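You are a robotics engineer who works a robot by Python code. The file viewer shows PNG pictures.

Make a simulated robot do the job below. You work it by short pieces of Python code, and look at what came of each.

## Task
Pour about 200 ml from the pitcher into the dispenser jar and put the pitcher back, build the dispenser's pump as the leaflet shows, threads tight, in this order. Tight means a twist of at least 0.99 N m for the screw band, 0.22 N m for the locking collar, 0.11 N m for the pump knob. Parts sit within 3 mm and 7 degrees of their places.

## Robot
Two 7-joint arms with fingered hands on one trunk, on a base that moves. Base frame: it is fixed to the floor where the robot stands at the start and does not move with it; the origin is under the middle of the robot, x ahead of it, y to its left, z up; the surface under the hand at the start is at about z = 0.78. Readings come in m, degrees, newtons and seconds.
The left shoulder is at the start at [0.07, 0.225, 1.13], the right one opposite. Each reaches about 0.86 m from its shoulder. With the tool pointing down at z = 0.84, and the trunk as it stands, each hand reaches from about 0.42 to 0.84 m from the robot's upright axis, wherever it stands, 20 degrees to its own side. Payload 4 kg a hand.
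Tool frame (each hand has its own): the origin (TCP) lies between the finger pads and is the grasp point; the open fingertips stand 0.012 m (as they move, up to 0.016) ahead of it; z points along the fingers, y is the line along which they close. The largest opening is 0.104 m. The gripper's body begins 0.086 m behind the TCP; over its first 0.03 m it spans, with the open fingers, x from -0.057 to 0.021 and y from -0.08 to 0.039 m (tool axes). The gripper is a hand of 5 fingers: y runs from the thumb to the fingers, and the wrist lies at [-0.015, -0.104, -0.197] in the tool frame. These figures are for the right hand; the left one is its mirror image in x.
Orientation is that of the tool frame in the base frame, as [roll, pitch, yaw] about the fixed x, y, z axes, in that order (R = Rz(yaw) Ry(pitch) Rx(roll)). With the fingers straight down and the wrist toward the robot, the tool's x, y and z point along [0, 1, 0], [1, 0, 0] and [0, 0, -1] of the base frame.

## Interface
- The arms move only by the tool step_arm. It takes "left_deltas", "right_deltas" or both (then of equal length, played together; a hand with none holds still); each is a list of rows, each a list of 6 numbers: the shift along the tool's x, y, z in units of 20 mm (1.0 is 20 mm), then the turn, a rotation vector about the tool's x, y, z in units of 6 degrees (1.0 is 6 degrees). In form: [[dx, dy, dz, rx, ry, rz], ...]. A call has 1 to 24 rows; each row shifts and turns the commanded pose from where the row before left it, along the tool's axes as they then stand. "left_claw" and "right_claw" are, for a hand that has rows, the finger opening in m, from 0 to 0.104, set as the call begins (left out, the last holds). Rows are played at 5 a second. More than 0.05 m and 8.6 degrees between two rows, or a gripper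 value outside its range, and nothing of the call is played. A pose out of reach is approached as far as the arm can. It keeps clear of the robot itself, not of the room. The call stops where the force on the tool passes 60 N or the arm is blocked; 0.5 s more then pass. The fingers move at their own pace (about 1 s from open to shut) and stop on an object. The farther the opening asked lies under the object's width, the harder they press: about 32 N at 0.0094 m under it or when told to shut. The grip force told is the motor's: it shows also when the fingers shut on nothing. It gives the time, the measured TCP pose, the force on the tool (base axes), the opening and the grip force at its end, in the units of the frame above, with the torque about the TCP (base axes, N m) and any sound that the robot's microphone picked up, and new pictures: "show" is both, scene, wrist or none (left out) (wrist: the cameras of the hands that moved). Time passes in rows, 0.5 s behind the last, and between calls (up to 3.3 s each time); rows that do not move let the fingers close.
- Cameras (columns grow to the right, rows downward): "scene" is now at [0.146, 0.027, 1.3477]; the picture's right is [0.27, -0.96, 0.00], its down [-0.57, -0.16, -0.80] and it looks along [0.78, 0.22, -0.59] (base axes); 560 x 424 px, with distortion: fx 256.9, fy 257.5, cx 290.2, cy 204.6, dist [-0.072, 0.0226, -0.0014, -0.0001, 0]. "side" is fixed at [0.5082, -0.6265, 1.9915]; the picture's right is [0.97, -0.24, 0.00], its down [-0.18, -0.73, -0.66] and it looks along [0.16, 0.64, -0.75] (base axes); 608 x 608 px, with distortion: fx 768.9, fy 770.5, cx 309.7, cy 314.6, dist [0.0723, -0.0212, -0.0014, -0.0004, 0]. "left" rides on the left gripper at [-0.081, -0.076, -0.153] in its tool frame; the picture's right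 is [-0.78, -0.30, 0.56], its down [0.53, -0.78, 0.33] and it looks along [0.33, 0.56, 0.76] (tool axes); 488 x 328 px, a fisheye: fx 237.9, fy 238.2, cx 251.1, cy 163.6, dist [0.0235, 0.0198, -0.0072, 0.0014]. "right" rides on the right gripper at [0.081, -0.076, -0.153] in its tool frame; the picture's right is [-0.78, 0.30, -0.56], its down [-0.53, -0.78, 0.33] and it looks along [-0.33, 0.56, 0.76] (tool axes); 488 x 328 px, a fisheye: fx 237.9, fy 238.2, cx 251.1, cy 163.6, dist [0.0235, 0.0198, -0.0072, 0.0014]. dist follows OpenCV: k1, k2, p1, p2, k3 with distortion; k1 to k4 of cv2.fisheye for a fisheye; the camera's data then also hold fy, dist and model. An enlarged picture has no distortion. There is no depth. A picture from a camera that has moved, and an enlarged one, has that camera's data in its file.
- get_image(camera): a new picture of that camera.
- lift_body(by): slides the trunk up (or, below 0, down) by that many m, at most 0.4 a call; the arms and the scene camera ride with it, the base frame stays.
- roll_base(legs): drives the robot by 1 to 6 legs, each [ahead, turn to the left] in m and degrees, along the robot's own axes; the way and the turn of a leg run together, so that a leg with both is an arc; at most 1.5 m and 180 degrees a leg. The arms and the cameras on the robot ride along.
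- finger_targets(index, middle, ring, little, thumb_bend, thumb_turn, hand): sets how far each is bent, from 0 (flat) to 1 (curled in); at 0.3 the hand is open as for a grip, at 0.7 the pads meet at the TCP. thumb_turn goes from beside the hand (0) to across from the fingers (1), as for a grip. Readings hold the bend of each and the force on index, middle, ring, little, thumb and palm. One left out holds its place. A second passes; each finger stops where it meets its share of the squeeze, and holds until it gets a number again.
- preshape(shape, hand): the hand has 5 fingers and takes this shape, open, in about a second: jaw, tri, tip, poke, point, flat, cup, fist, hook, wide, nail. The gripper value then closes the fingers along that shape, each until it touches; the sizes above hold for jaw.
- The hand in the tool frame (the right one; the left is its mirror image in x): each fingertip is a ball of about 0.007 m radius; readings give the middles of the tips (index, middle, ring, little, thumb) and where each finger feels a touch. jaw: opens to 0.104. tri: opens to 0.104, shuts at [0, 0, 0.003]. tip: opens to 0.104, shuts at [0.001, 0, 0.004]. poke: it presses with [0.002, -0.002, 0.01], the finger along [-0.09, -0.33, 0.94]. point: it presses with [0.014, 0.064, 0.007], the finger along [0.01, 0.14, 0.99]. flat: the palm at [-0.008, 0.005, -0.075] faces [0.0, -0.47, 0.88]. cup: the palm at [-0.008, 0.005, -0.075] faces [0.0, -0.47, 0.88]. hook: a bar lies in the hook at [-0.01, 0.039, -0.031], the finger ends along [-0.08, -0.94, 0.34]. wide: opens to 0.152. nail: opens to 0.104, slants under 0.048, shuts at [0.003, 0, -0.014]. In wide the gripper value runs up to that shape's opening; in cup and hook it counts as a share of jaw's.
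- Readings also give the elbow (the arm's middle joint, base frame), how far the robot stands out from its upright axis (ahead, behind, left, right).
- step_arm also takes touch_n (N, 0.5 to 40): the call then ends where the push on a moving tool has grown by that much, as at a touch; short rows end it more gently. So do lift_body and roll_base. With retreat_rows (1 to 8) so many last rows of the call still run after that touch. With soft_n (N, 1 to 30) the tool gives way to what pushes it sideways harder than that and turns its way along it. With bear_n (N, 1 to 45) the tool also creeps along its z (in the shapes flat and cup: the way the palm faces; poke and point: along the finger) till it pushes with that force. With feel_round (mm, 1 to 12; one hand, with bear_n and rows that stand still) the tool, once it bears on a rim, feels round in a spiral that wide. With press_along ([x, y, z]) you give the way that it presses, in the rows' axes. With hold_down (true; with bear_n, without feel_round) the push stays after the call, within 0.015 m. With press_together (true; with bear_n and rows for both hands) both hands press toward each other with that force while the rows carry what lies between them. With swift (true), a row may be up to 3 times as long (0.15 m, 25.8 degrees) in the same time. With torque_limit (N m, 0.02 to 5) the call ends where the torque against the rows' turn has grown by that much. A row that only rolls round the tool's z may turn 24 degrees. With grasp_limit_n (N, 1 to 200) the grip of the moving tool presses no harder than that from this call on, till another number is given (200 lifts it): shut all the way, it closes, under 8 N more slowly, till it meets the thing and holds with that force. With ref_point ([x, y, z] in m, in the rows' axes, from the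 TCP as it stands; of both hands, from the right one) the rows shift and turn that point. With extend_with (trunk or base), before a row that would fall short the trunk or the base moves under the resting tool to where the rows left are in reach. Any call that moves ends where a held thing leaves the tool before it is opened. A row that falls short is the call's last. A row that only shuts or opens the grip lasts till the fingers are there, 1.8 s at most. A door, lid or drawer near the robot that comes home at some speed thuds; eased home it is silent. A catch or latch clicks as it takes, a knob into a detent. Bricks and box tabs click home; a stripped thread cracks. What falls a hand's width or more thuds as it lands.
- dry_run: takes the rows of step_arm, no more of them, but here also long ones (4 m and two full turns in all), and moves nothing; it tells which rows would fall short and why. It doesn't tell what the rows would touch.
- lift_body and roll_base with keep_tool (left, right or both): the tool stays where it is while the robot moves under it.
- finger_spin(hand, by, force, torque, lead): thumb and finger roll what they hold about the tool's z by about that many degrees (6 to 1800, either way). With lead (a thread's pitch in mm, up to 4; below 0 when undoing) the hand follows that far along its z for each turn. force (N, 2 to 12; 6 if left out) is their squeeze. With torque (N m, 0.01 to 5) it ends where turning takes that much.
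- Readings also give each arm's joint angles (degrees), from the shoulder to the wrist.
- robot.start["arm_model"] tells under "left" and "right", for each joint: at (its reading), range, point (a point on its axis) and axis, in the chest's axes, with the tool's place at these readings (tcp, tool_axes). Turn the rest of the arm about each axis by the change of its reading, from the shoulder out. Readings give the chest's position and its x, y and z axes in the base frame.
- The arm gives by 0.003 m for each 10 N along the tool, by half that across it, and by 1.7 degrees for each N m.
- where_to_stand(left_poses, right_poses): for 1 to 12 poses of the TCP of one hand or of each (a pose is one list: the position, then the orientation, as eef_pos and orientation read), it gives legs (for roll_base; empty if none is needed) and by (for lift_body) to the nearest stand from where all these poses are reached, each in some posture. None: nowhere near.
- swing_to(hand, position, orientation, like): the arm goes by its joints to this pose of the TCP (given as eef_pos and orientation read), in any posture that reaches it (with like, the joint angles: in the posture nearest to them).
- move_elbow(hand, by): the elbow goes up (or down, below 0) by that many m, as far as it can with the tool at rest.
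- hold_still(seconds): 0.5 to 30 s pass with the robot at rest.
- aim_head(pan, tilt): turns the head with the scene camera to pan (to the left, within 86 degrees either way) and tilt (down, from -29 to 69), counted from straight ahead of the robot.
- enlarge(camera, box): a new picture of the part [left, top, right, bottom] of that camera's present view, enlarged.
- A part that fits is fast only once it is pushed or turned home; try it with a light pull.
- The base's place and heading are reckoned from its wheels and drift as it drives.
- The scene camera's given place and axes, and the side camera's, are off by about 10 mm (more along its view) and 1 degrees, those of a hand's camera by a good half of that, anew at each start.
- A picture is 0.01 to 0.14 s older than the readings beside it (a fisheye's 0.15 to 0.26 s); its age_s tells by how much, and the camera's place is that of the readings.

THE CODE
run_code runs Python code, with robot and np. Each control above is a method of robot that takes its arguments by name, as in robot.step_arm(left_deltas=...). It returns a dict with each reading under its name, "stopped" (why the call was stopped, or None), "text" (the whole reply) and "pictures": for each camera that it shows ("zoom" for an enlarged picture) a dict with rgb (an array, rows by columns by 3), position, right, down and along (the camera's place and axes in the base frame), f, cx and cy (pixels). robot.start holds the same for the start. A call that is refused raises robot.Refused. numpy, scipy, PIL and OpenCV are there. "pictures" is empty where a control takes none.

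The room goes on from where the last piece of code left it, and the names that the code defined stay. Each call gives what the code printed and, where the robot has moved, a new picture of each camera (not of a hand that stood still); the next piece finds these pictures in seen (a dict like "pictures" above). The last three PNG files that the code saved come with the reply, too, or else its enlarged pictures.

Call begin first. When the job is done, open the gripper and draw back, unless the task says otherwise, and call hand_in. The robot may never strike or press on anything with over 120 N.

Request:
begin()

```text
The code runs in /workdir/runs/start0.
clock: 0.0
left_eef_pos: [0.5268, 0.3098, 1.2609]
left_orientation: [-179.9, -0.1, 89.9]
left_wrist_force: [0.0, -0.1, 0.8]
left_moment: [0.0, -0.02, 0.01]
left_gripper_width: 0.1036
left_grasp_force: 0.1
left_shape: jaw
left_bend: [0.3, 0.3, 0.3, 0.3, 0.3, 0.97]
left_finger forces: [0.1, 0.0, 0.0, 0.0, 0.0, 0.0]
left_fingertips: [[-0.0056, 0.0579, 0.0036], [0.0111, 0.0592, 0.0039], [0.0284, 0.0597, -0.0003], [0.0426, 0.0578, -0.0187], [0.0003, -0.0591, 0.0025]]
left_joint angles: [105.1, 46.3, -46.8, 87.1, 72.0, -115.2, 31.1]
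left_elbow: [0.2955, 0.4542, 1.2065]
right_eef_pos: [0.4924, -0.1273, 1.2708]
right_orientation: [180.0, 0.1, 90.1]
right_wrist_force: [0.0, 0.3, 0.1]
right_moment: [0.01, 0.02, 0.01]
right_gripper_width: 0.1036
right_grasp_force: 0.0
right_shape: jaw
right_bend: [0.3, 0.3, 0.3, 0.3, 0.3, 0.97]
right_finger forces: [0.1, 0.0, 0.1, 0.0, 0.0, 0.0]
right_fingertips: [[0.0061, 0.0577, 0.0033], [-0.0113, 0.0595, 0.004], [-0.0275, 0.0587, 0.0005], [-0.0429, 0.0571, -0.019], [-0.0004, -0.0591, 0.0017]]
right_joint angles: [122.2, 32.1, -69.3, 92.5, 86.5, -108.2, 59.0]
right_elbow: [0.3097, -0.3829, 1.2895]
trunk travel left (down, up): [-0.625, 0.315]
robot x, y, heading: [0.0013, -0.0002, -0.3]
stands out: [0.603, 0.27, 0.533, 0.461]
chest position: [0.0005, 0.0006, 1.1296]
chest axes: [[1.0, 0.0, -0.0002], [0.0, 1.0, -0.0001], [0.0002, 0.0001, 1.0]]
head pan, tilt: [15.7, 36.4]
at 0 s; pictures: scene, right, left, side
```

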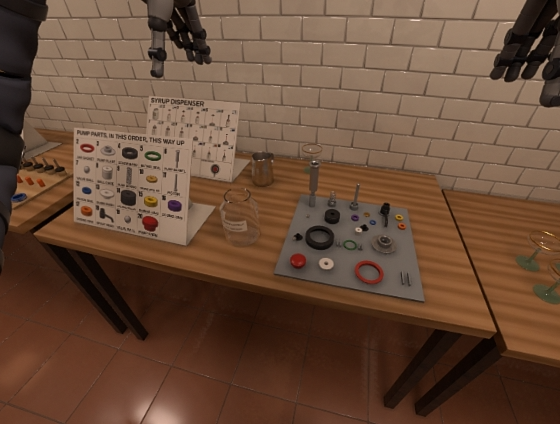

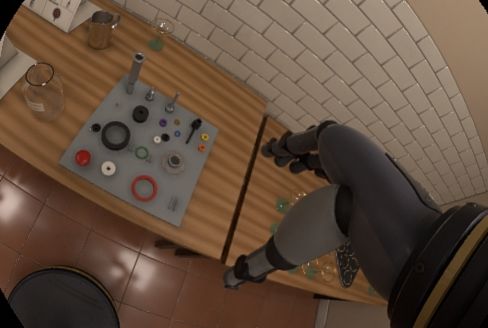

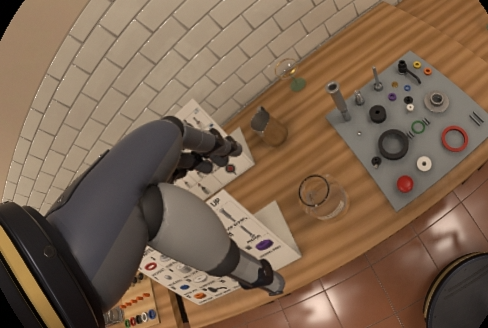

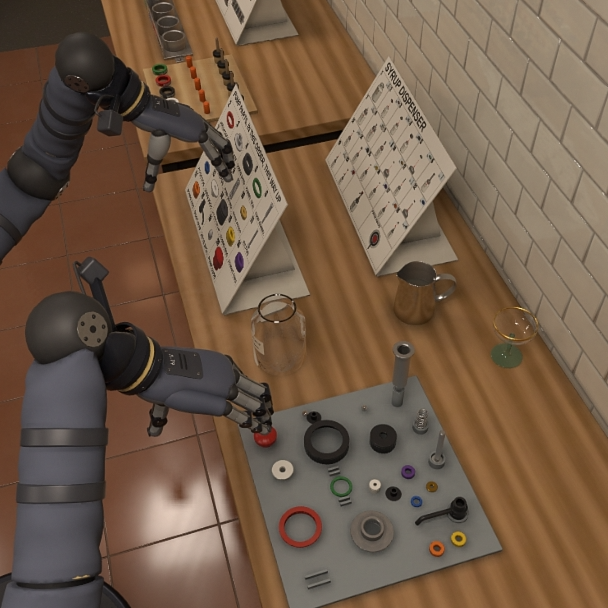

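```python
import time
from PIL import Image
def save(p,name):
    Image.fromarray(p['rgb'] if isinstance(p,dict) else p).save(name)
r=robot.enlarge(camera='scene',box=[65,120,200,250]); save(r['pictures']['zoom'],'a.png')
print(r['pictures']['zoom']['rgb'].shape)
r=robot.enlarge(camera='scene',box=[140,90,245,190]); save(r['pictures']['zoom'],'b.png')
r=robot.enlarge(camera='scene',box=[270,150,430,310]); save(r['pictures']['zoom'],'c.png')
print(robot.start.keys())
print(robot.start['arm_model'])
```

```text
(420, 560, 3)
dict_keys(['stopped', 'text', 'clock', 'left_eef_pos', 'left_orientation', 'left_wrist_force', 'left_moment', 'left_gripper_width', 'left_grasp_force', 'left_shape', 'left_bend', 'left_finger forces', 'left_fingertips', 'left_joint angles', 'left_elbow', 'right_eef_pos', 'right_orientation', 'right_wrist_force', 'right_moment', 'right_gripper_width', 'right_grasp_force', 'right_shape', 'right_bend', 'right_finger forces', 'right_fingertips', 'right_joint angles', 'right_elbow', 'trunk travel left (down, up)', 'robot x, y, heading', 'stands out', 'chest position', 'chest axes', 'head pan, tilt', 'pictures', 'arm_model'])
{'left': {'at': [105.11, 46.28, -46.8, 87.13, 72.02, -115.17, 31.07], 'range': [[-66.0, 170.0], [-23.0, 147.0], [-147.0, 147.0], [2.0, 144.0], [-164.0, 164.0], [-115.0, 115.0], [-172.0, 172.0]], 'point': [[0.0698, 0.1549, 0.0001], [0.0698, 0.2249, 0.0001], [0.1358, 0.2965, 0.0179], [0.2966, 0.4533, 0.0756], [0.3456, 0.4219, 0.1584], [0.4221, 0.3235, 0.3283], [0.4552, 0.3235, 0.2844]], 'axis': [[0.0, -1.0, -0.0001], [-0.2609, -0.0001, 0.9654], [-0.6672, -0.7227, -0.1803], [0.6678, -0.473, -0.5747], [-0.3631, 0.4671, -0.8062], [-0.412, -0.8566, -0.3107], [-0.602, 0.0, 0.7985]], 'slides': [False, False, False, False, False, False, False],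 'tcp': [0.5266, 0.3085, 0.1311], 'tool_axes': [[-0.0001, 1.0, 0.0], [1.0, 0.0001, 0.0002], [0.0002, 0.0, -1.0]]}, 'right': {'at': [122.21, 32.13, -69.32, 92.45, 86.53, -108.25, 59.03], 'range': [[-66.0, 170.0], [-23.0, 147.0], [-147.0, 147.0], [2.0, 144.0], [-164.0, 164.0], [-115.0, 115.0], [-172.0, 172.0]], 'point': [[0.0698, -0.1551, 0.0001], [0.0698, -0.2251, 0.0001], [0.1407, -0.2777, 0.0448], [0.3109, -0.3848, 0.1603], [0.3454, -0.3139, 0.2238], [0.388, -0.1423, 0.3386], [0.4211, -0.1423, 0.2946]], 'axis': [[0.0, -1.0, -0.0001], [0.5331, 0.0001, -0.846], [0.7165, -0.5319, 0.4514], [-0.6577, -0.2991, 0.6914], [0.2018, 0.8143, 0.5443], [0.6847, -0.5147, 0.5161], [0.6019, 0.0, -0.7986]], 'slides': [False, False, False, False, False, False, False], 'tcp': [0.4924, -0.1273, 0.1413], 'tool_axes': [[0.0001, 1.0, 0.0001], [1.0, -0.0001, 0.0001], [0.0001, 0.0001, -1.0]]}}
at 0 s; pictures: a.png, b.png, c.png
```

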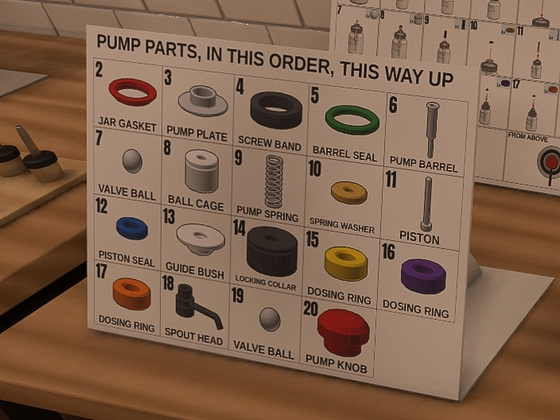

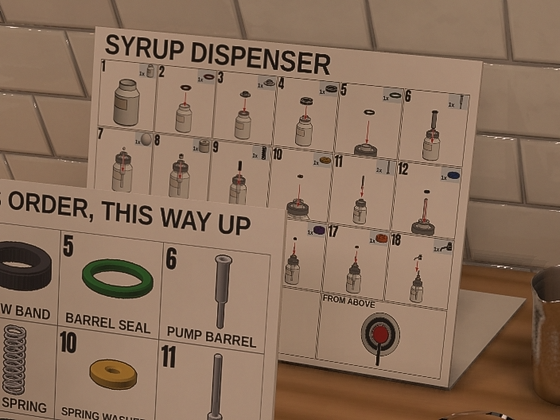

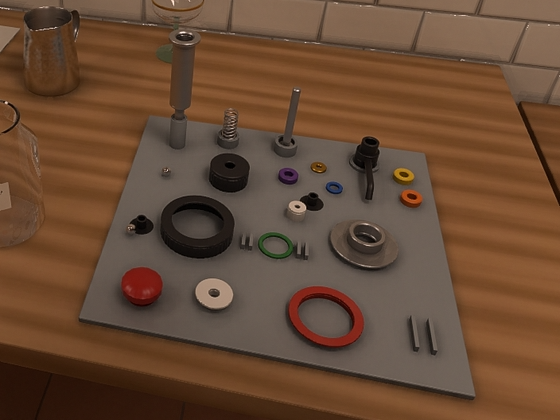

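```python
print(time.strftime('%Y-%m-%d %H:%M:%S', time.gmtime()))
r=robot.enlarge(camera='side',box=[315,50,465,280]); save(r['pictures']['zoom'],'a.png')
print(r['pictures']['zoom']['rgb'].shape, {k:v for k,v in r['pictures']['zoom'].items() if k!='rgb'})
r=robot.enlarge(camera='side',box=[235,330,515,610]); save(r['pictures']['zoom'],'b.png')
r=robot.enlarge(camera='side',box=[235,230,475,400]); save(r['pictures']['zoom'],'c.png')
print({k:v for k,v in robot.start['pictures']['right'].items() if k!='rgb'})
print({k:v for k,v in robot.start['pictures']['scene'].items() if k!='rgb'})
```

```text
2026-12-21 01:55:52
(608, 608, 3) {'position': array([ 0.5082, -0.6265,  1.9915]), 'right': array([ 0.9717, -0.2363,  0.    ]), 'down': array([-0.1777, -0.7306, -0.6593]), 'along': array([ 0.1558,  0.6407, -0.7519]), 'f': 2058.2, 'cx': 89.6, 'cy': 700.0, 'age_s': 0.028}
Traceback (most recent call last):
  File "code2", line 4, in <module>
    r=robot.enlarge(camera='side',box=[235,330,515,610]); save(r['pictures']['zoom'],'b.png')
Refused: 610 is not a number from 0 to 608
at 0 s; pictures: a.png
```

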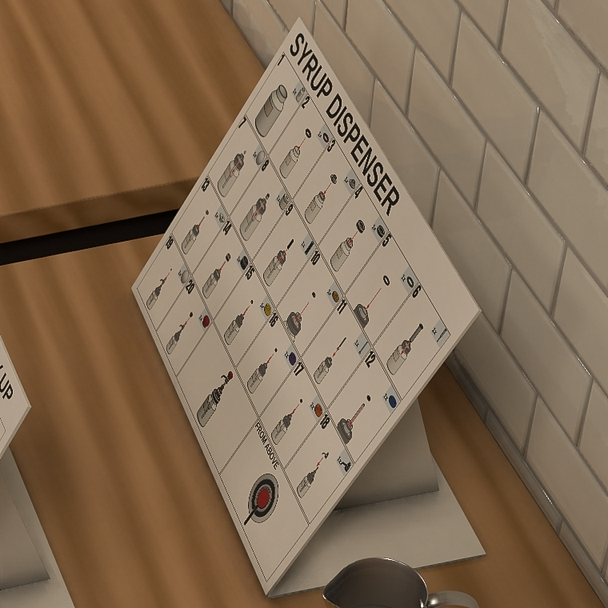

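```python
r=robot.enlarge(camera='side',box=[235,328,515,608]); save(r['pictures']['zoom'],'a.png')
r=robot.enlarge(camera='side',box=[235,230,475,400]); save(r['pictures']['zoom'],'b.png')
print({k:v for k,v in robot.start['pictures']['right'].items() if k!='rgb'})
print({k:v for k,v in robot.start['pictures']['scene'].items() if k!='rgb'})
r=robot.enlarge(camera='side',box=[350,335,480,465]); save(r['pictures']['zoom'],'c.png')
```

```text
{'position': array([ 0.4163, -0.0469,  1.4237]), 'right': array([ 0.2971, -0.7764,  0.5558]), 'down': array([-0.7766, -0.5351, -0.3325]), 'along': array([ 0.5556, -0.3328, -0.762 ]), 'f': 237.9, 'cx': 251.1, 'cy': 163.6, 'fy': 238.2, 'dist': array([ 0.0235,  0.0198, -0.0072,  0.0014]), 'model': 'fisheye', 'age_s': 0.231}
{'position': array([0.146 , 0.027 , 1.3477]), 'right': array([ 0.2699, -0.9629,  0.    ]), 'down': array([-0.5713, -0.1602, -0.8049]), 'along': array([ 0.775 ,  0.2173, -0.5934]), 'f': 256.9, 'cx': 290.2, 'cy': 204.6, 'fy': 257.5, 'dist': array([-0.072 ,  0.0226, -0.0014, -0.0001,  0.    ]), 'model': 'radial', 'age_s': 0.042}
at 0 s; pictures: a.png, b.png, c.png
```

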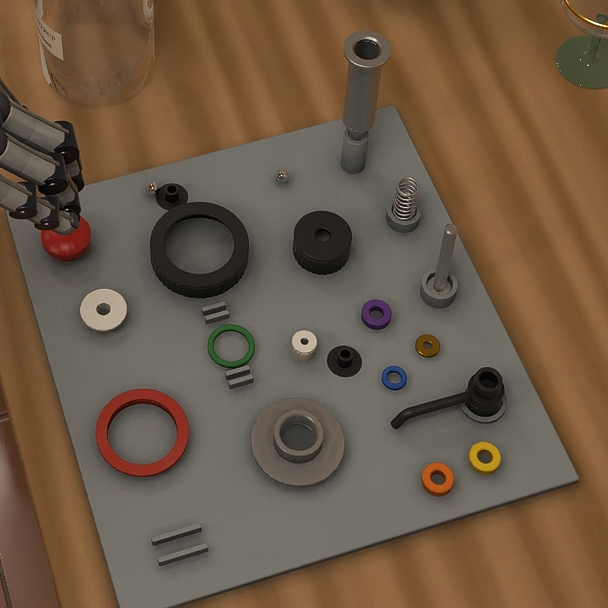

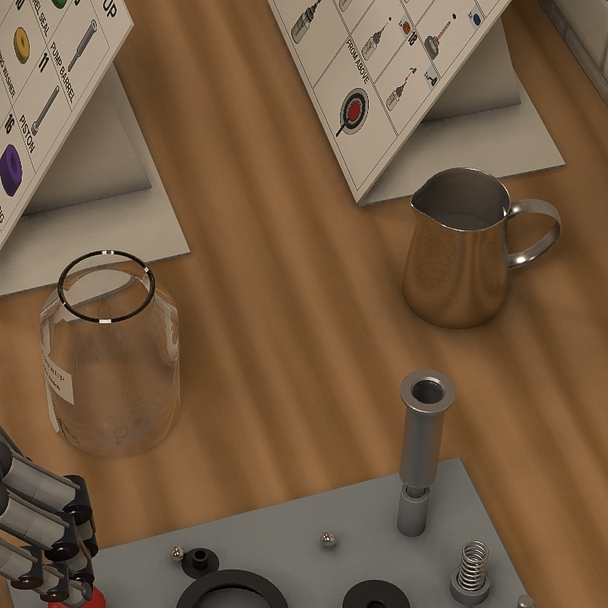

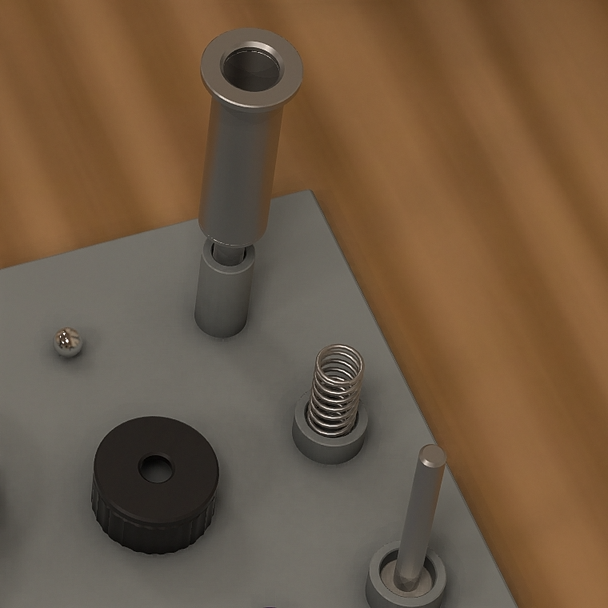

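```python
lib = r'''
import numpy as np, cv2, time
from PIL import Image, ImageDraw
from scipy.spatial.transform import Rotation as Rot
from scipy.optimize import least_squares
np.set_printoptions(precision=4, suppress=True, linewidth=150)
def save(p,name):
    Image.fromarray(p['rgb'] if isinstance(p,dict) else p).save(name)
def camR(p):
    R=np.array([p['right'],p['down'],p['along']],float).T
    u,s,vt=np.linalg.svd(R); return u@vt
def Kmat(p):
    return np.array([[p['f'],0,p['cx']],[0,p.get('fy',p['f']),p['cy']],[0,0,1.]])
def pix2ray(p,uv):
    uv=np.array(uv,float).reshape(-1,1,2)
    K=Kmat(p)
    if 'dist' in p and p.get('model')=='fisheye':
        n=cv2.fisheye.undistortPoints(uv,K,np.array(p['dist'],float)).reshape(-1,2)
    elif 'dist' in p:
        n=cv2.undistortPoints(uv,K,np.array(p['dist'],float)).reshape(-1,2)
    else:
        n=(uv.reshape(-1,2)-[p['cx'],p['cy']])/[p['f'],p.get('fy',p['f'])]
    d=np.c_[n,np.ones(len(n))]@camR(p).T
    return d/np.linalg.norm(d,axis=1,keepdims=True)
def proj(p,P):
    P=np.array(P,float).reshape(-1,3)
    c=(P-p['position'])@camR(p)
    K=Kmat(p)
    if 'dist' in p and p.get('model')=='fisheye':
        r=np.hypot(c[:,0],c[:,1]); th=np.arctan2(r,c[:,2]); k=p['dist']
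        td=th*(1+k[0]*th**2+k[1]*th**4+k[2]*th**6+k[3]*th**8)
        s=td/np.maximum(r,1e-12)
        return np.c_[K[0,0]*c[:,0]*s+K[0,2],K[1,1]*c[:,1]*s+K[1,2]]
    elif 'dist' in p:
        return cv2.projectPoints(c.reshape(-1,1,3),np.zeros(3),np.zeros(3),K,np.array(p['dist'],float))[0].reshape(-1,2)
    return np.c_[K[0,0]*c[:,0]/c[:,2]+K[0,2],K[1,1]*c[:,1]/c[:,2]+K[1,2]]
def onplane(p,uv,z):
    d=pix2ray(p,uv); o=np.array(p['position'])
    r=o+d*((z-o[2])/d[:,2:3])
    return r[0] if len(r)==1 else r
def triang(obs):
    A=np.zeros((3,3));b=np.zeros(3);L=[]
    for p,uv in obs:
        d=pix2ray(p,uv)[0];o=np.array(p['position']);M=np.eye(3)-np.outer(d,d);A+=M;b+=M@o;L.append((M,o))
    X=np.linalg.solve(A,b)
    return X,[float(np.linalg.norm(M@(X-o))) for M,o in L]
def zoom(cam,box):
    return robot.enlarge(camera=cam,box=[float(b) for b in box])['pictures']['zoom']
'''
open('lib0.py','w').write(lib); exec(lib)
# mosaic of leaflet
side=robot.get_image(camera='side')['pictures']['side']
zl=zoom('side',[315,50,465,280])
corn=np.array([[300,18],[481,311],[268,597],[132,290]],float)
rays=pix2ray(zl,corn)
W,H=1800,1500
def rect(rays,cam,W,H,boxes):
    out=np.zeros((H,W,3),np.uint8)
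    for b in boxes:
        z=zoom(cam,b)
        c=proj(z,z['position']+rays).astype(np.float32)
        Hm=cv2.getPerspectiveTransform(c,np.float32([[0,0],[W,0],[W,H],[0,H]]))
        w=cv2.warpPerspective(z['rgb'],Hm,(W,H),flags=cv2.INTER_CUBIC)
        m=np.zeros(z['rgb'].shape[:2],np.uint8);m[3:-3,3:-3]=1
        m=cv2.warpPerspective(m,Hm,(W,H),flags=cv2.INTER_NEAREST)>0
        out[m]=w[m]
    return out
boxes=[[x,y,x+100,y+100] for x in (320,360) for y in (50,115,180)]
leaf=rect(rays,'side',W,H,boxes)
save(leaf[:800],'a.png'); save(leaf[700:],'b.png')
```

```text
at 0 s; pictures: a.png, b.png
```

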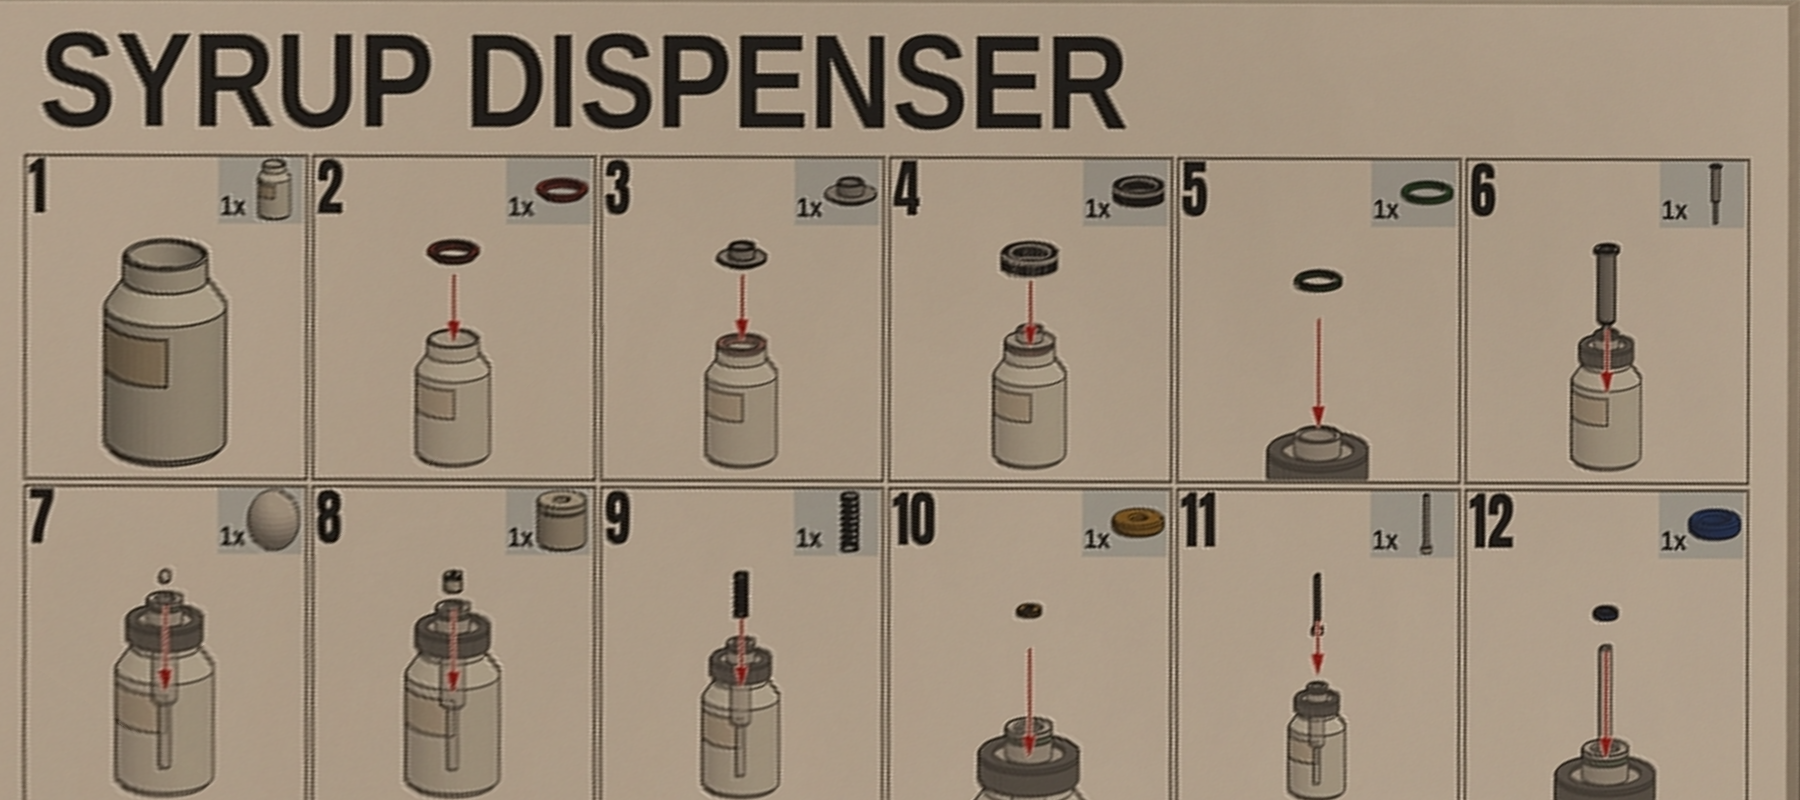

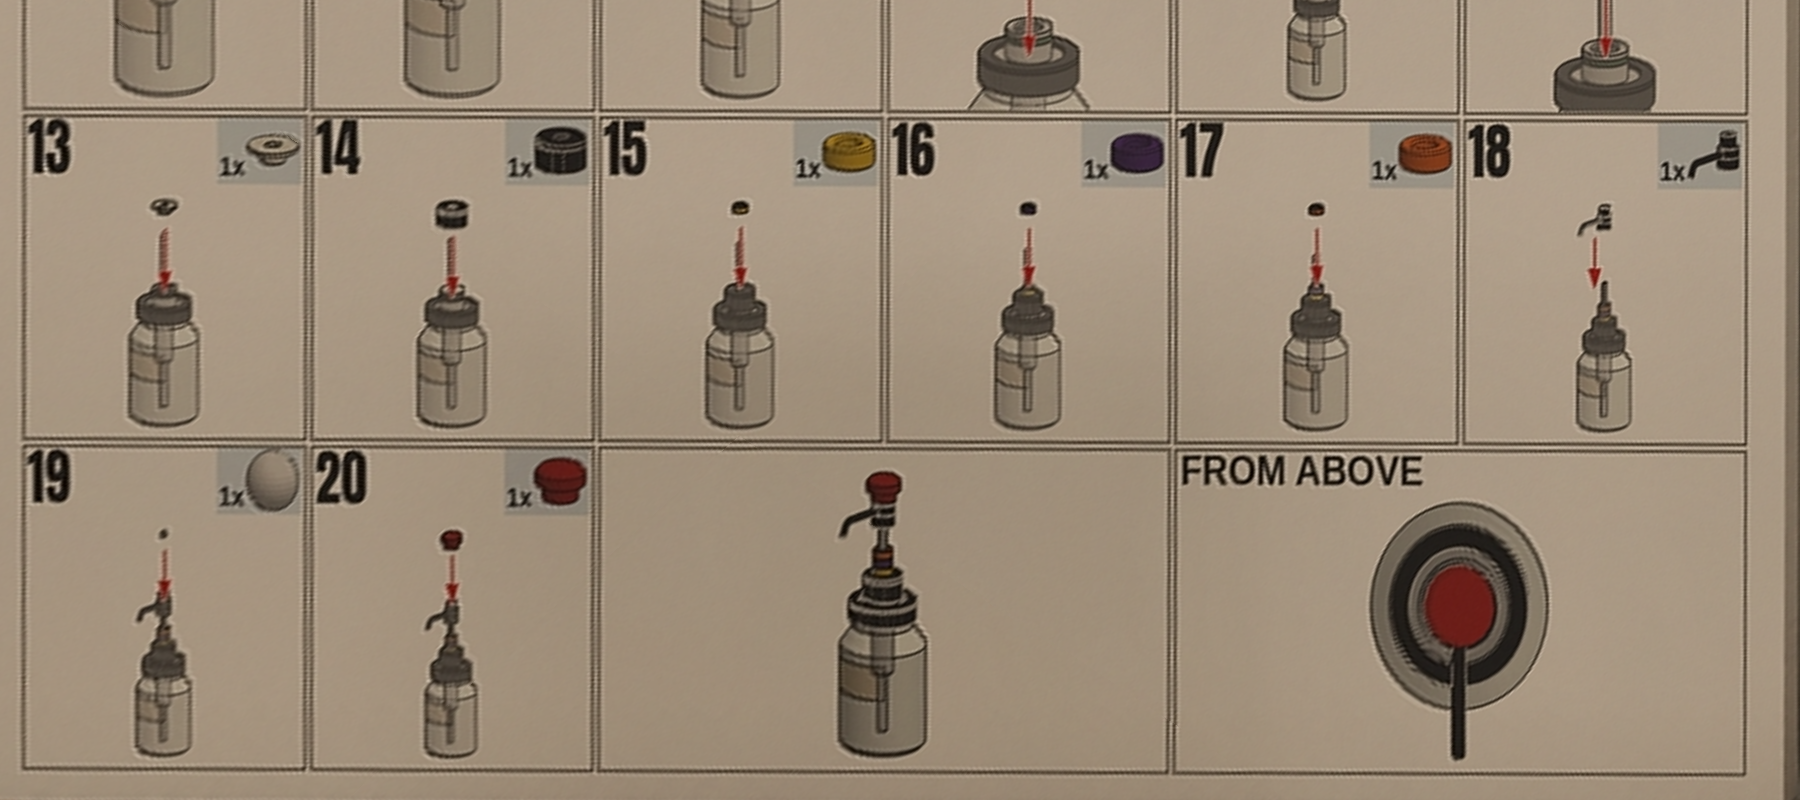

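```python
zs=zoom('scene',[270,150,430,310]); zd=zoom('side',[235,328,515,608])
pts={'barrel_top':((184,37),(367,48)),'piston_top':((296,90),(450,228)),'spring_top':((231,112),(407,185)),'collar_top':((229,165),(323,235)),
'band_top':((197,216),(199,243)),'gasket':((326,314),(142,430)),'plate_top':((366,232),(299,431)),'bush':((214,292),(104,309)),'green':((276,245),(231,345)),
'cage':((297,207),(304,341)),'purple':((288,174),(376,311)),'washer':((318,166),(428,344)),'blue':((334,186),(394,376)),'yellow':((404,174),(485,455)),'orange':((411,197),(437,477)),
'spout_top':((370,142),(488,378)),'ballA':((166,172),(281,176)),'ballB':((131,228),(152,188)),'matc1':((474,396),(130,640)),'matc2':((425,153),(578,480)),'matc3':((149,116),(394,106))}
for k,(a,b) in pts.items():
    X,e=triang([(zs,a),(zd,b)]); print(k,X,np.round(e,4))
zs2=zoom('scene',[205,135,335,255]); save(zs2,'a.png')
save(zoom('side',[240,285,320,380]),'b.png'); save(zoom('side',[385,250,465,330]),'c.png')
```

```text
barrel_top [0.8604 0.1419 0.9691] [0.0087 0.0087]
piston_top [0.8876 0.0022 0.9039] [0.0044 0.0044]
spring_top [0.8851 0.0784 0.8566] [0.0062 0.0062]
collar_top [0.8131 0.0678 0.824 ] [0.0059 0.0059]
band_top [0.7147 0.0899 0.8169] [0.0071 0.0071]
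gasket [ 0.6303 -0.0578  0.7989] [0.0001 0.0001]
plate_top [ 0.7429 -0.0957  0.8201] [0.0008 0.0008]
bush [0.6267 0.0562 0.7967] [0.0037 0.0037]
green [ 0.717  -0.0008  0.797 ] [0.0022 0.0022]
cage [ 0.7709 -0.0191  0.8134] [0.0027 0.0027]
purple [ 0.8355 -0.0047  0.8101] [0.0033 0.0033]
washer [ 0.8665 -0.0414  0.8077] [0.003 0.003]
blue [ 0.8312 -0.0621  0.8075] [0.0023 0.0023]
yellow [ 0.8727 -0.1453  0.8151] [0.0001 0.0001]
orange [ 0.833  -0.1519  0.8113] [0.0001 0.0001]
spout_top [ 0.8888 -0.0986  0.8441] [0.0014 0.0014]
ballA [0.8012 0.1458 0.8038] [0.0069 0.0069]
ballB [0.6923 0.1636 0.799 ] [0.0074 0.0074]
matc1 [ 0.5877 -0.2015  0.7758] [0.0002 0.0002]
matc2 [ 0.9347 -0.1775  0.8096] [0.0006 0.0006]
matc3 [0.9197 0.1961 0.8038] [0.0088 0.0088]
at 0 s; pictures: a.png, b.png, c.png
```

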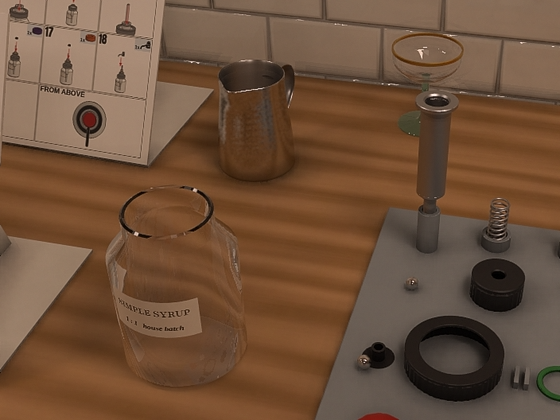

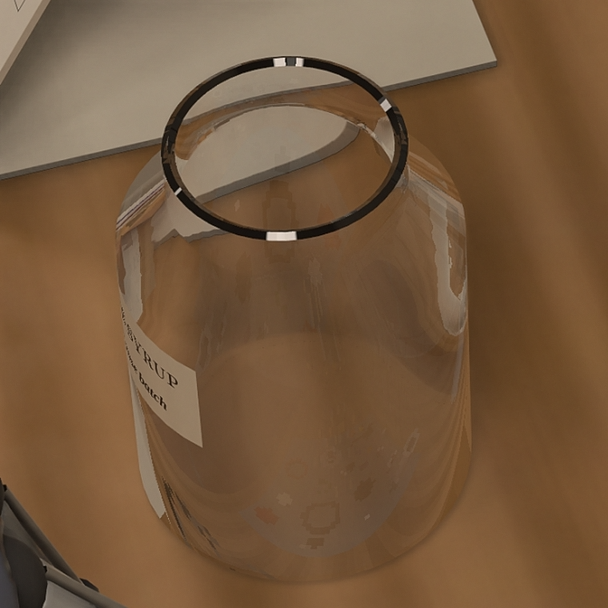

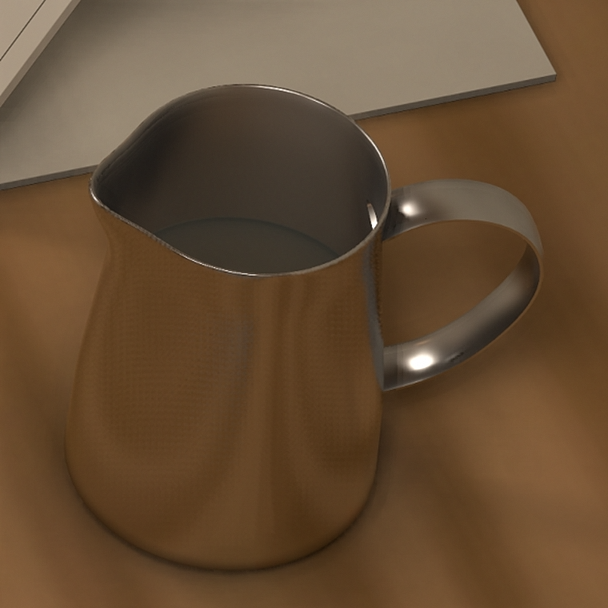

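```python
P0={c:robot.get_image(camera=c)['pictures'][c] for c in ('scene','side','left','right')}
def topdown(p,z,x0,x1,y0,y1,res):
    xs=np.arange(x1,x0,-res); ys=np.arange(y1,y0,-res)
    X,Y=np.meshgrid(xs,ys,indexing='ij')
    uv=proj(p,np.c_[X.ravel(),Y.ravel(),np.full(X.size,z)]).reshape(X.shape+(2,)).astype(np.float32)
    im=cv2.remap(p['rgb'],uv[...,0],uv[...,1],cv2.INTER_LINEAR)
    im=np.ascontiguousarray(im)
    for x in np.arange(np.ceil(x0*10)/10,x1,0.1):
        r=int((x1-x)/res); cv2.line(im,(0,r),(im.shape[1],r),(0,255,255),1); cv2.putText(im,'%.1f'%x,(2,r-2),0,0.4,(255,255,255),1)
    for y in np.arange(np.ceil(y0*10)/10,y1,0.1):
        c=int((y1-y)/res); cv2.line(im,(c,0),(c,im.shape[0]),(0,255,255),1); cv2.putText(im,'%.1f'%y,(c+2,12),0,0.4,(255,255,255),1)
    return im
save(topdown(P0['side'],0.78,0.45,1.25,-0.3,0.85,0.00125),'a.png')
save(topdown(P0['left'],0.78,0.45,1.25,-0.3,0.85,0.00125),'b.png')
print(triang([(zs2,(166,211)),(P0['side'],(277,305))]))
print(triang([(zs2,(250,75)),(P0['side'],(417,273))]))
print(triang([(zs2,(428,49)),(P0['side'],(516,325))]))
print(triang([(P0['scene'],(194,139)),(P0['side'],(287,206))]))
```

```text
(array([0.6757, 0.3232, 0.9362]), [0.01009113581058587, 0.010091135810585955])
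(array([0.9637, 0.361 , 0.916 ]), [0.011872995982338175, 0.011872995982338194])
(array([1.1015, 0.1947, 0.9078]), [0.010303529667822334, 0.010303529667822216])
(array([0.7218, 0.4519, 1.0661]), [0.016665974606770387, 0.016665974606770256])
at 0 s; pictures: a.png, b.png
```

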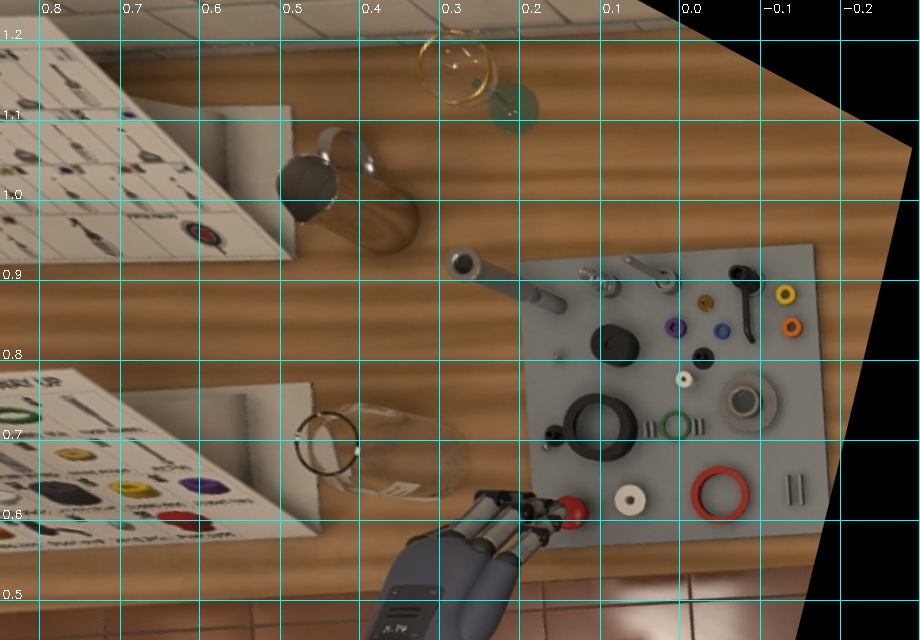

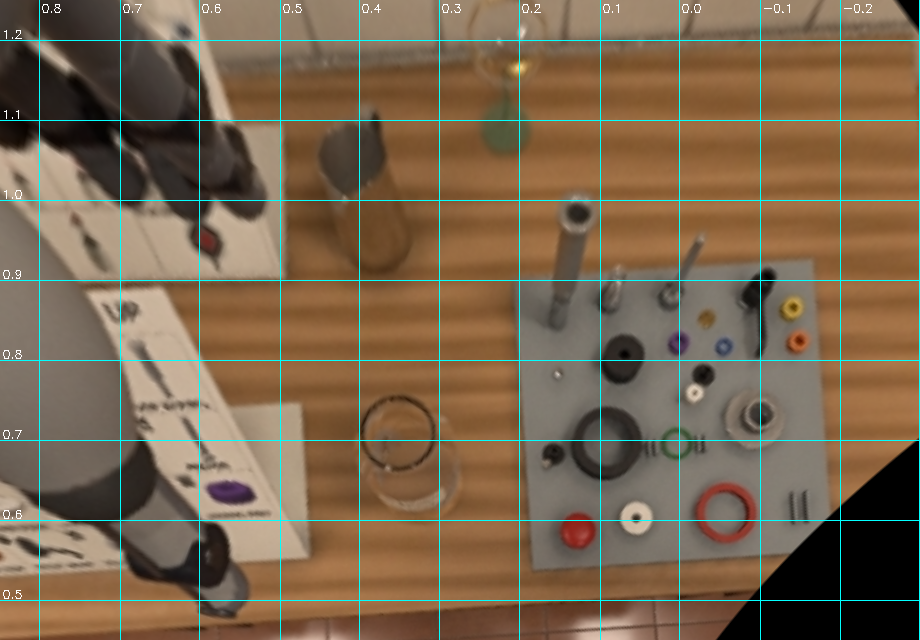

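```python
lib1 = r'''
AM=robot.start['arm_model']
def rpy2R(o): return Rot.from_euler('xyz',o,degrees=True).as_matrix()
def R2rpy(R): return Rot.from_matrix(R).as_euler('xyz',degrees=True)
def Rz(a): return Rot.from_euler('z',a,degrees=True).as_matrix()
def Rax(ax,a):
    ax=np.array(ax,float); return Rot.from_rotvec(ax/np.linalg.norm(ax)*np.radians(a)).as_matrix()
RD=np.array([[0,1,0],[1,0,0],[0,0,-1.]])
def Rdown(yaw=0): return Rz(yaw)@RD     # yaw = azimuth of tool y
def _rod(a,t):
    K=np.array([[0,-a[2],a[1]],[a[2],0,-a[0]],[-a[1],a[0],0]]); return np.eye(3)+np.sin(t)*K+(1-np.cos(t))*K@K
_AM={h:dict(at=np.array(AM[h]['at']),pt=np.array(AM[h]['point']),ax=np.array([np.array(a)/np.linalg.norm(a) for a in AM[h]['axis']]),tcp=np.array(AM[h]['tcp']),R=np.array(AM[h]['tool_axes']).T,rg=np.array(AM[h]['range'])) for h in AM}
def fk(h,q):
    m=_AM[h];R=np.eye(3);t=np.zeros(3);pts=[];axs=[]
    for i in range(7):
        pts.append(R@m['pt'][i]+t);axs.append(R@m['ax'][i])
        Ri=_rod(m['ax'][i],np.radians(q[i]-m['at'][i]));ti=m['pt'][i]-Ri@m['pt'][i]
        t=R@ti+t;R=R@Ri
    return R@m['tcp']+t,R@m['R'],np.array(pts),np.array(axs)
def ik(h,p,R,q0,it=80,w=0.15):
    m=_AM[h];q=np.array(q0,float);lo,hi=m['rg'].T;mid=(lo+hi)/2;hw=(hi-lo)/2
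    for k in range(it):
        pp,RR,pts,axs=fk(h,q)
        e=np.r_[p-pp,0.3*Rot.from_matrix(R@RR.T).as_rotvec()]
        J=np.vstack([np.cross(axs,pp-pts).T,0.3*axs.T])
        Ji=J.T@np.linalg.inv(J@J.T+1e-4*np.eye(6))
        g=-((q-mid)/hw)**5*(w if k<it-10 else 0)
        dq=Ji@e+(np.eye(7)-Ji@J)@g
        dq*=min(1,0.3/max(1e-9,np.abs(dq).max()))
        q=np.clip(q+np.degrees(dq),lo,hi)
    pp,RR,pts,axs=fk(h,q)
    err=np.linalg.norm(np.r_[p-pp,0.3*Rot.from_matrix(R@RR.T).as_rotvec()])
    return q,err,np.minimum(q-lo,hi-q).min(),pts
def tochest(b,p,R):
    Rb=Rz(b[2]); return Rb.T@(np.array(p)-[b[0],b[1],b[3]]),Rb.T@R
'''
open('lib1.py','w').write(lib1); exec(lib1)
qR0=np.array([60,40,-50,90,60,-60,40.]);qL0=np.array([40,30,-30,90,30,-30,20.])
def test(h,b,p,R,q0):
    pc,Rc=tochest(b,p,R);q,e,mg,pts=ik(h,pc,Rc,q0,it=50)
    return q,e,mg,pts
Rg=Rdown(80)
for b in [(0.2,0.2,30,1.2),(0.25,0.25,30,1.2),(0.25,0.3,20,1.2),(0.22,0.15,35,1.25)]:
    print(b);q=qR0
    for nm,p,R in [('grasp',(0.96,0.37,0.85),Rg),('lift',(0.96,0.37,0.95),Rg),('carry',(0.75,0.32,0.95),Rg)]+[('tilt%d'%t,(0.73,0.32,0.98),Rax(Rg[:,1],-t)@Rg) for t in (30,60,90)]:
        q,e,mg,pts=test('right',b,p,R,q);print('  ',nm,np.round(q),round(e,4),round(mg),np.round(Rz(b[2])@pts[3]+[b[0],b[1],b[3]],2),np.round(R[:,2],2))
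```

```text
(0.2, 0.2, 30, 1.2)
   grasp [ 74.  11. -47.   7.  84. -61. -69.] 0.002 5 [0.67 0.16 1.12] [ 0.  0. -1.]
   lift [ 75.  20. -49.  31.  80. -70. -50.] 0.0 29 [0.69 0.11 1.13] [ 0.  0. -1.]
   carry [ 55.  50. -54. 106.  73. -66.  -3.] 0.0 38 [ 0.66 -0.08  1.08] [ 0.  0. -1.]
   tilt30 [ 62.  51. -67. 127.  39. -74.  13.] 0.0 17 [ 0.67 -0.07  1.1 ] [ 0.49 -0.09 -0.87]
   tilt60 [ 53.  44. -75. 133.  -3. -87.   8.] 0.0 11 [ 0.66 -0.04  1.05] [ 0.85 -0.15 -0.5 ]
   tilt90 [ 30.  37. -70. 126. -47. -79.  -8.] 0.0 18 [ 0.59 -0.05  0.97] [ 0.98 -0.17  0.  ]
(0.25, 0.25, 30, 1.2)
   grasp [ 58.  35. -53.  57.  83. -60. -43.] 0.0 55 [0.72 0.06 1.06] [ 0.  0. -1.]
   lift [ 66.  38. -54.  64.  84. -69. -35.] 0.0 46 [0.74 0.05 1.1 ] [ 0.  0. -1.]
   carry [ 52.  62. -55. 121.  74. -61.   3.] 0.0 23 [ 0.69 -0.09  1.11] [ 0.  0. -1.]
   tilt30 [ 59.  59. -66. 141.  37. -77.  19.] 0.0 3 [ 0.7  -0.07  1.11] [ 0.49 -0.09 -0.87]
   tilt60 [ 44.  48. -73. 144. -10. -93.   7.] 0.0121 0 [ 0.68 -0.03  1.04] [ 0.85 -0.15 -0.5 ]
   tilt90 [ 16.  41. -67. 136. -57. -80. -11.] 0.0 8 [ 0.6  -0.05  0.95] [ 0.98 -0.17  0.  ]
(0.25, 0.3, 20, 1.2)
   grasp [ 62.  24. -55.  47.  84. -63. -52.] 0.0 45 [0.7  0.1  1.07] [ 0.  0. -1.]
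   lift [ 70.  27. -55.  55.  85. -71. -43.] 0.0 44 [0.71 0.08 1.11] [ 0.  0. -1.]
   carry [ 56.  55. -58. 116.  78. -64.  -6.] 0.0 28 [ 0.64 -0.07  1.09] [ 0.  0. -1.]
   tilt30 [ 60.  56. -67. 138.  41. -72.  10.] 0.0 6 [ 0.65 -0.07  1.11] [ 0.49 -0.09 -0.87]
   tilt60 [ 45.  48. -74. 144.  -7. -83.   3.] 0.0046 0 [ 0.63 -0.05  1.04] [ 0.85 -0.15 -0.5 ]
   tilt90 [ 22.  44. -72. 136. -54. -73.  -8.] 0.0 8 [ 0.56 -0.06  0.97] [ 0.98 -0.17  0.  ]
(0.22, 0.15, 35, 1.25)
   grasp [ 68.  13. -46.  10.  84. -55. -66.] 0.0 8 [0.69 0.13 1.14] [ 0.  0. -1.]
   lift [ 68.  24. -49.  39.  78. -64. -44.] 0.0 37 [0.71 0.07 1.15] [ 0.  0. -1.]
   carry [ 49.  49. -55. 107.  64. -62.   3.] 0.0 37 [ 0.69 -0.09  1.11] [ 0.  0. -1.]
   tilt30 [ 54.  47. -68. 125.  27. -76.  18.] 0.0 19 [ 0.7  -0.07  1.12] [ 0.49 -0.09 -0.87]
   tilt60 [ 42.  38. -72. 127. -14. -88.   8.] 0.0 17 [ 0.67 -0.04  1.05] [ 0.85 -0.15 -0.5 ]
   tilt90 [ 21.  30. -66. 116. -57. -78.  -6.] 0.0 28 [ 0.59 -0.05  0.98] [ 0.98 -0.17  0.  ]
at 0 s; pictures: none, as the robot has not moved
```

```python
REF={'pitcher':zoom('side',[375,240,477,342]),'jar':zoom('side',[228,280,330,382]),'mat':zoom('side',[235,328,515,608]),'side':P0['side']}
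r=robot.lift_body(by=0.07)
r=robot.roll_base(legs=[[0,43.7],[0.304,0],[0,-11.7]])
print(r['text'])
```

```text
clock: 6.9
left_eef_pos: [0.4981, 0.758, 1.3327]
left_orientation: [180.0, 0.0, 122.5]
left_wrist_force: [-0.5, 0.1, 0.0]
left_moment: [-0.01, 0.0, 0.0]
left_gripper_width: 0.1036
left_grasp_force: 0.1
left_shape: jaw
left_bend: [0.3, 0.3, 0.3, 0.3, 0.3, 0.97]
left_finger forces: [0.0, 0.1, 0.1, 0.0, 0.1, 0.0]
left_fingertips: [[-0.0056, 0.0579, 0.0036], [0.0111, 0.0592, 0.0039], [0.0284, 0.0597, -0.0003], [0.0426, 0.0578, -0.0187], [0.0003, -0.0591, 0.0025]]
left_joint angles: [105.1, 46.2, -46.7, 87.0, 71.9, -115.3, 31.0]
left_elbow: [0.2274, 0.7583, 1.2727]
right_eef_pos: [0.7034, 0.3722, 1.3414]
right_orientation: [180.0, 0.1, 122.5]
right_wrist_force: [0.5, 0.1, -0.5]
right_moment: [-0.01, -0.01, -0.01]
right_gripper_width: 0.1036
right_grasp_force: 0.0
right_shape: jaw
right_bend: [0.3, 0.3, 0.3, 0.3, 0.3, 0.97]
right_finger forces: [0.0, 0.0, 0.1, 0.0, 0.0, 0.0]
right_fingertips: [[0.0061, 0.0577, 0.0033], [-0.0113, 0.0595, 0.004], [-0.0275, 0.0587, 0.0005], [-0.0429, 0.0571, -0.019], [-0.0004, -0.0591, 0.0017]]
right_joint angles: [122.2, 32.1, -69.2, 92.4, 86.5, -108.4, 59.0]
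right_elbow: [0.69, 0.0588, 1.3566]
trunk travel left (down, up): [-0.695, 0.245]
robot x, y, heading: [0.2183, 0.2136, 32.7]
stands out: [0.603, 0.27, 0.533, 0.46]
chest position: [0.2202, 0.2154, 1.1996]
chest axes: [[0.8436, 0.5369, 0.0001], [-0.5369, 0.8436, -0.0003], [-0.0003, 0.0002, 1.0]]
head pan, tilt: [15.7, 36.4]
at 7 s; pictures: scene, right, left, side, 026_zoom.png, 027_zoom.png, 028_zoom.png
```

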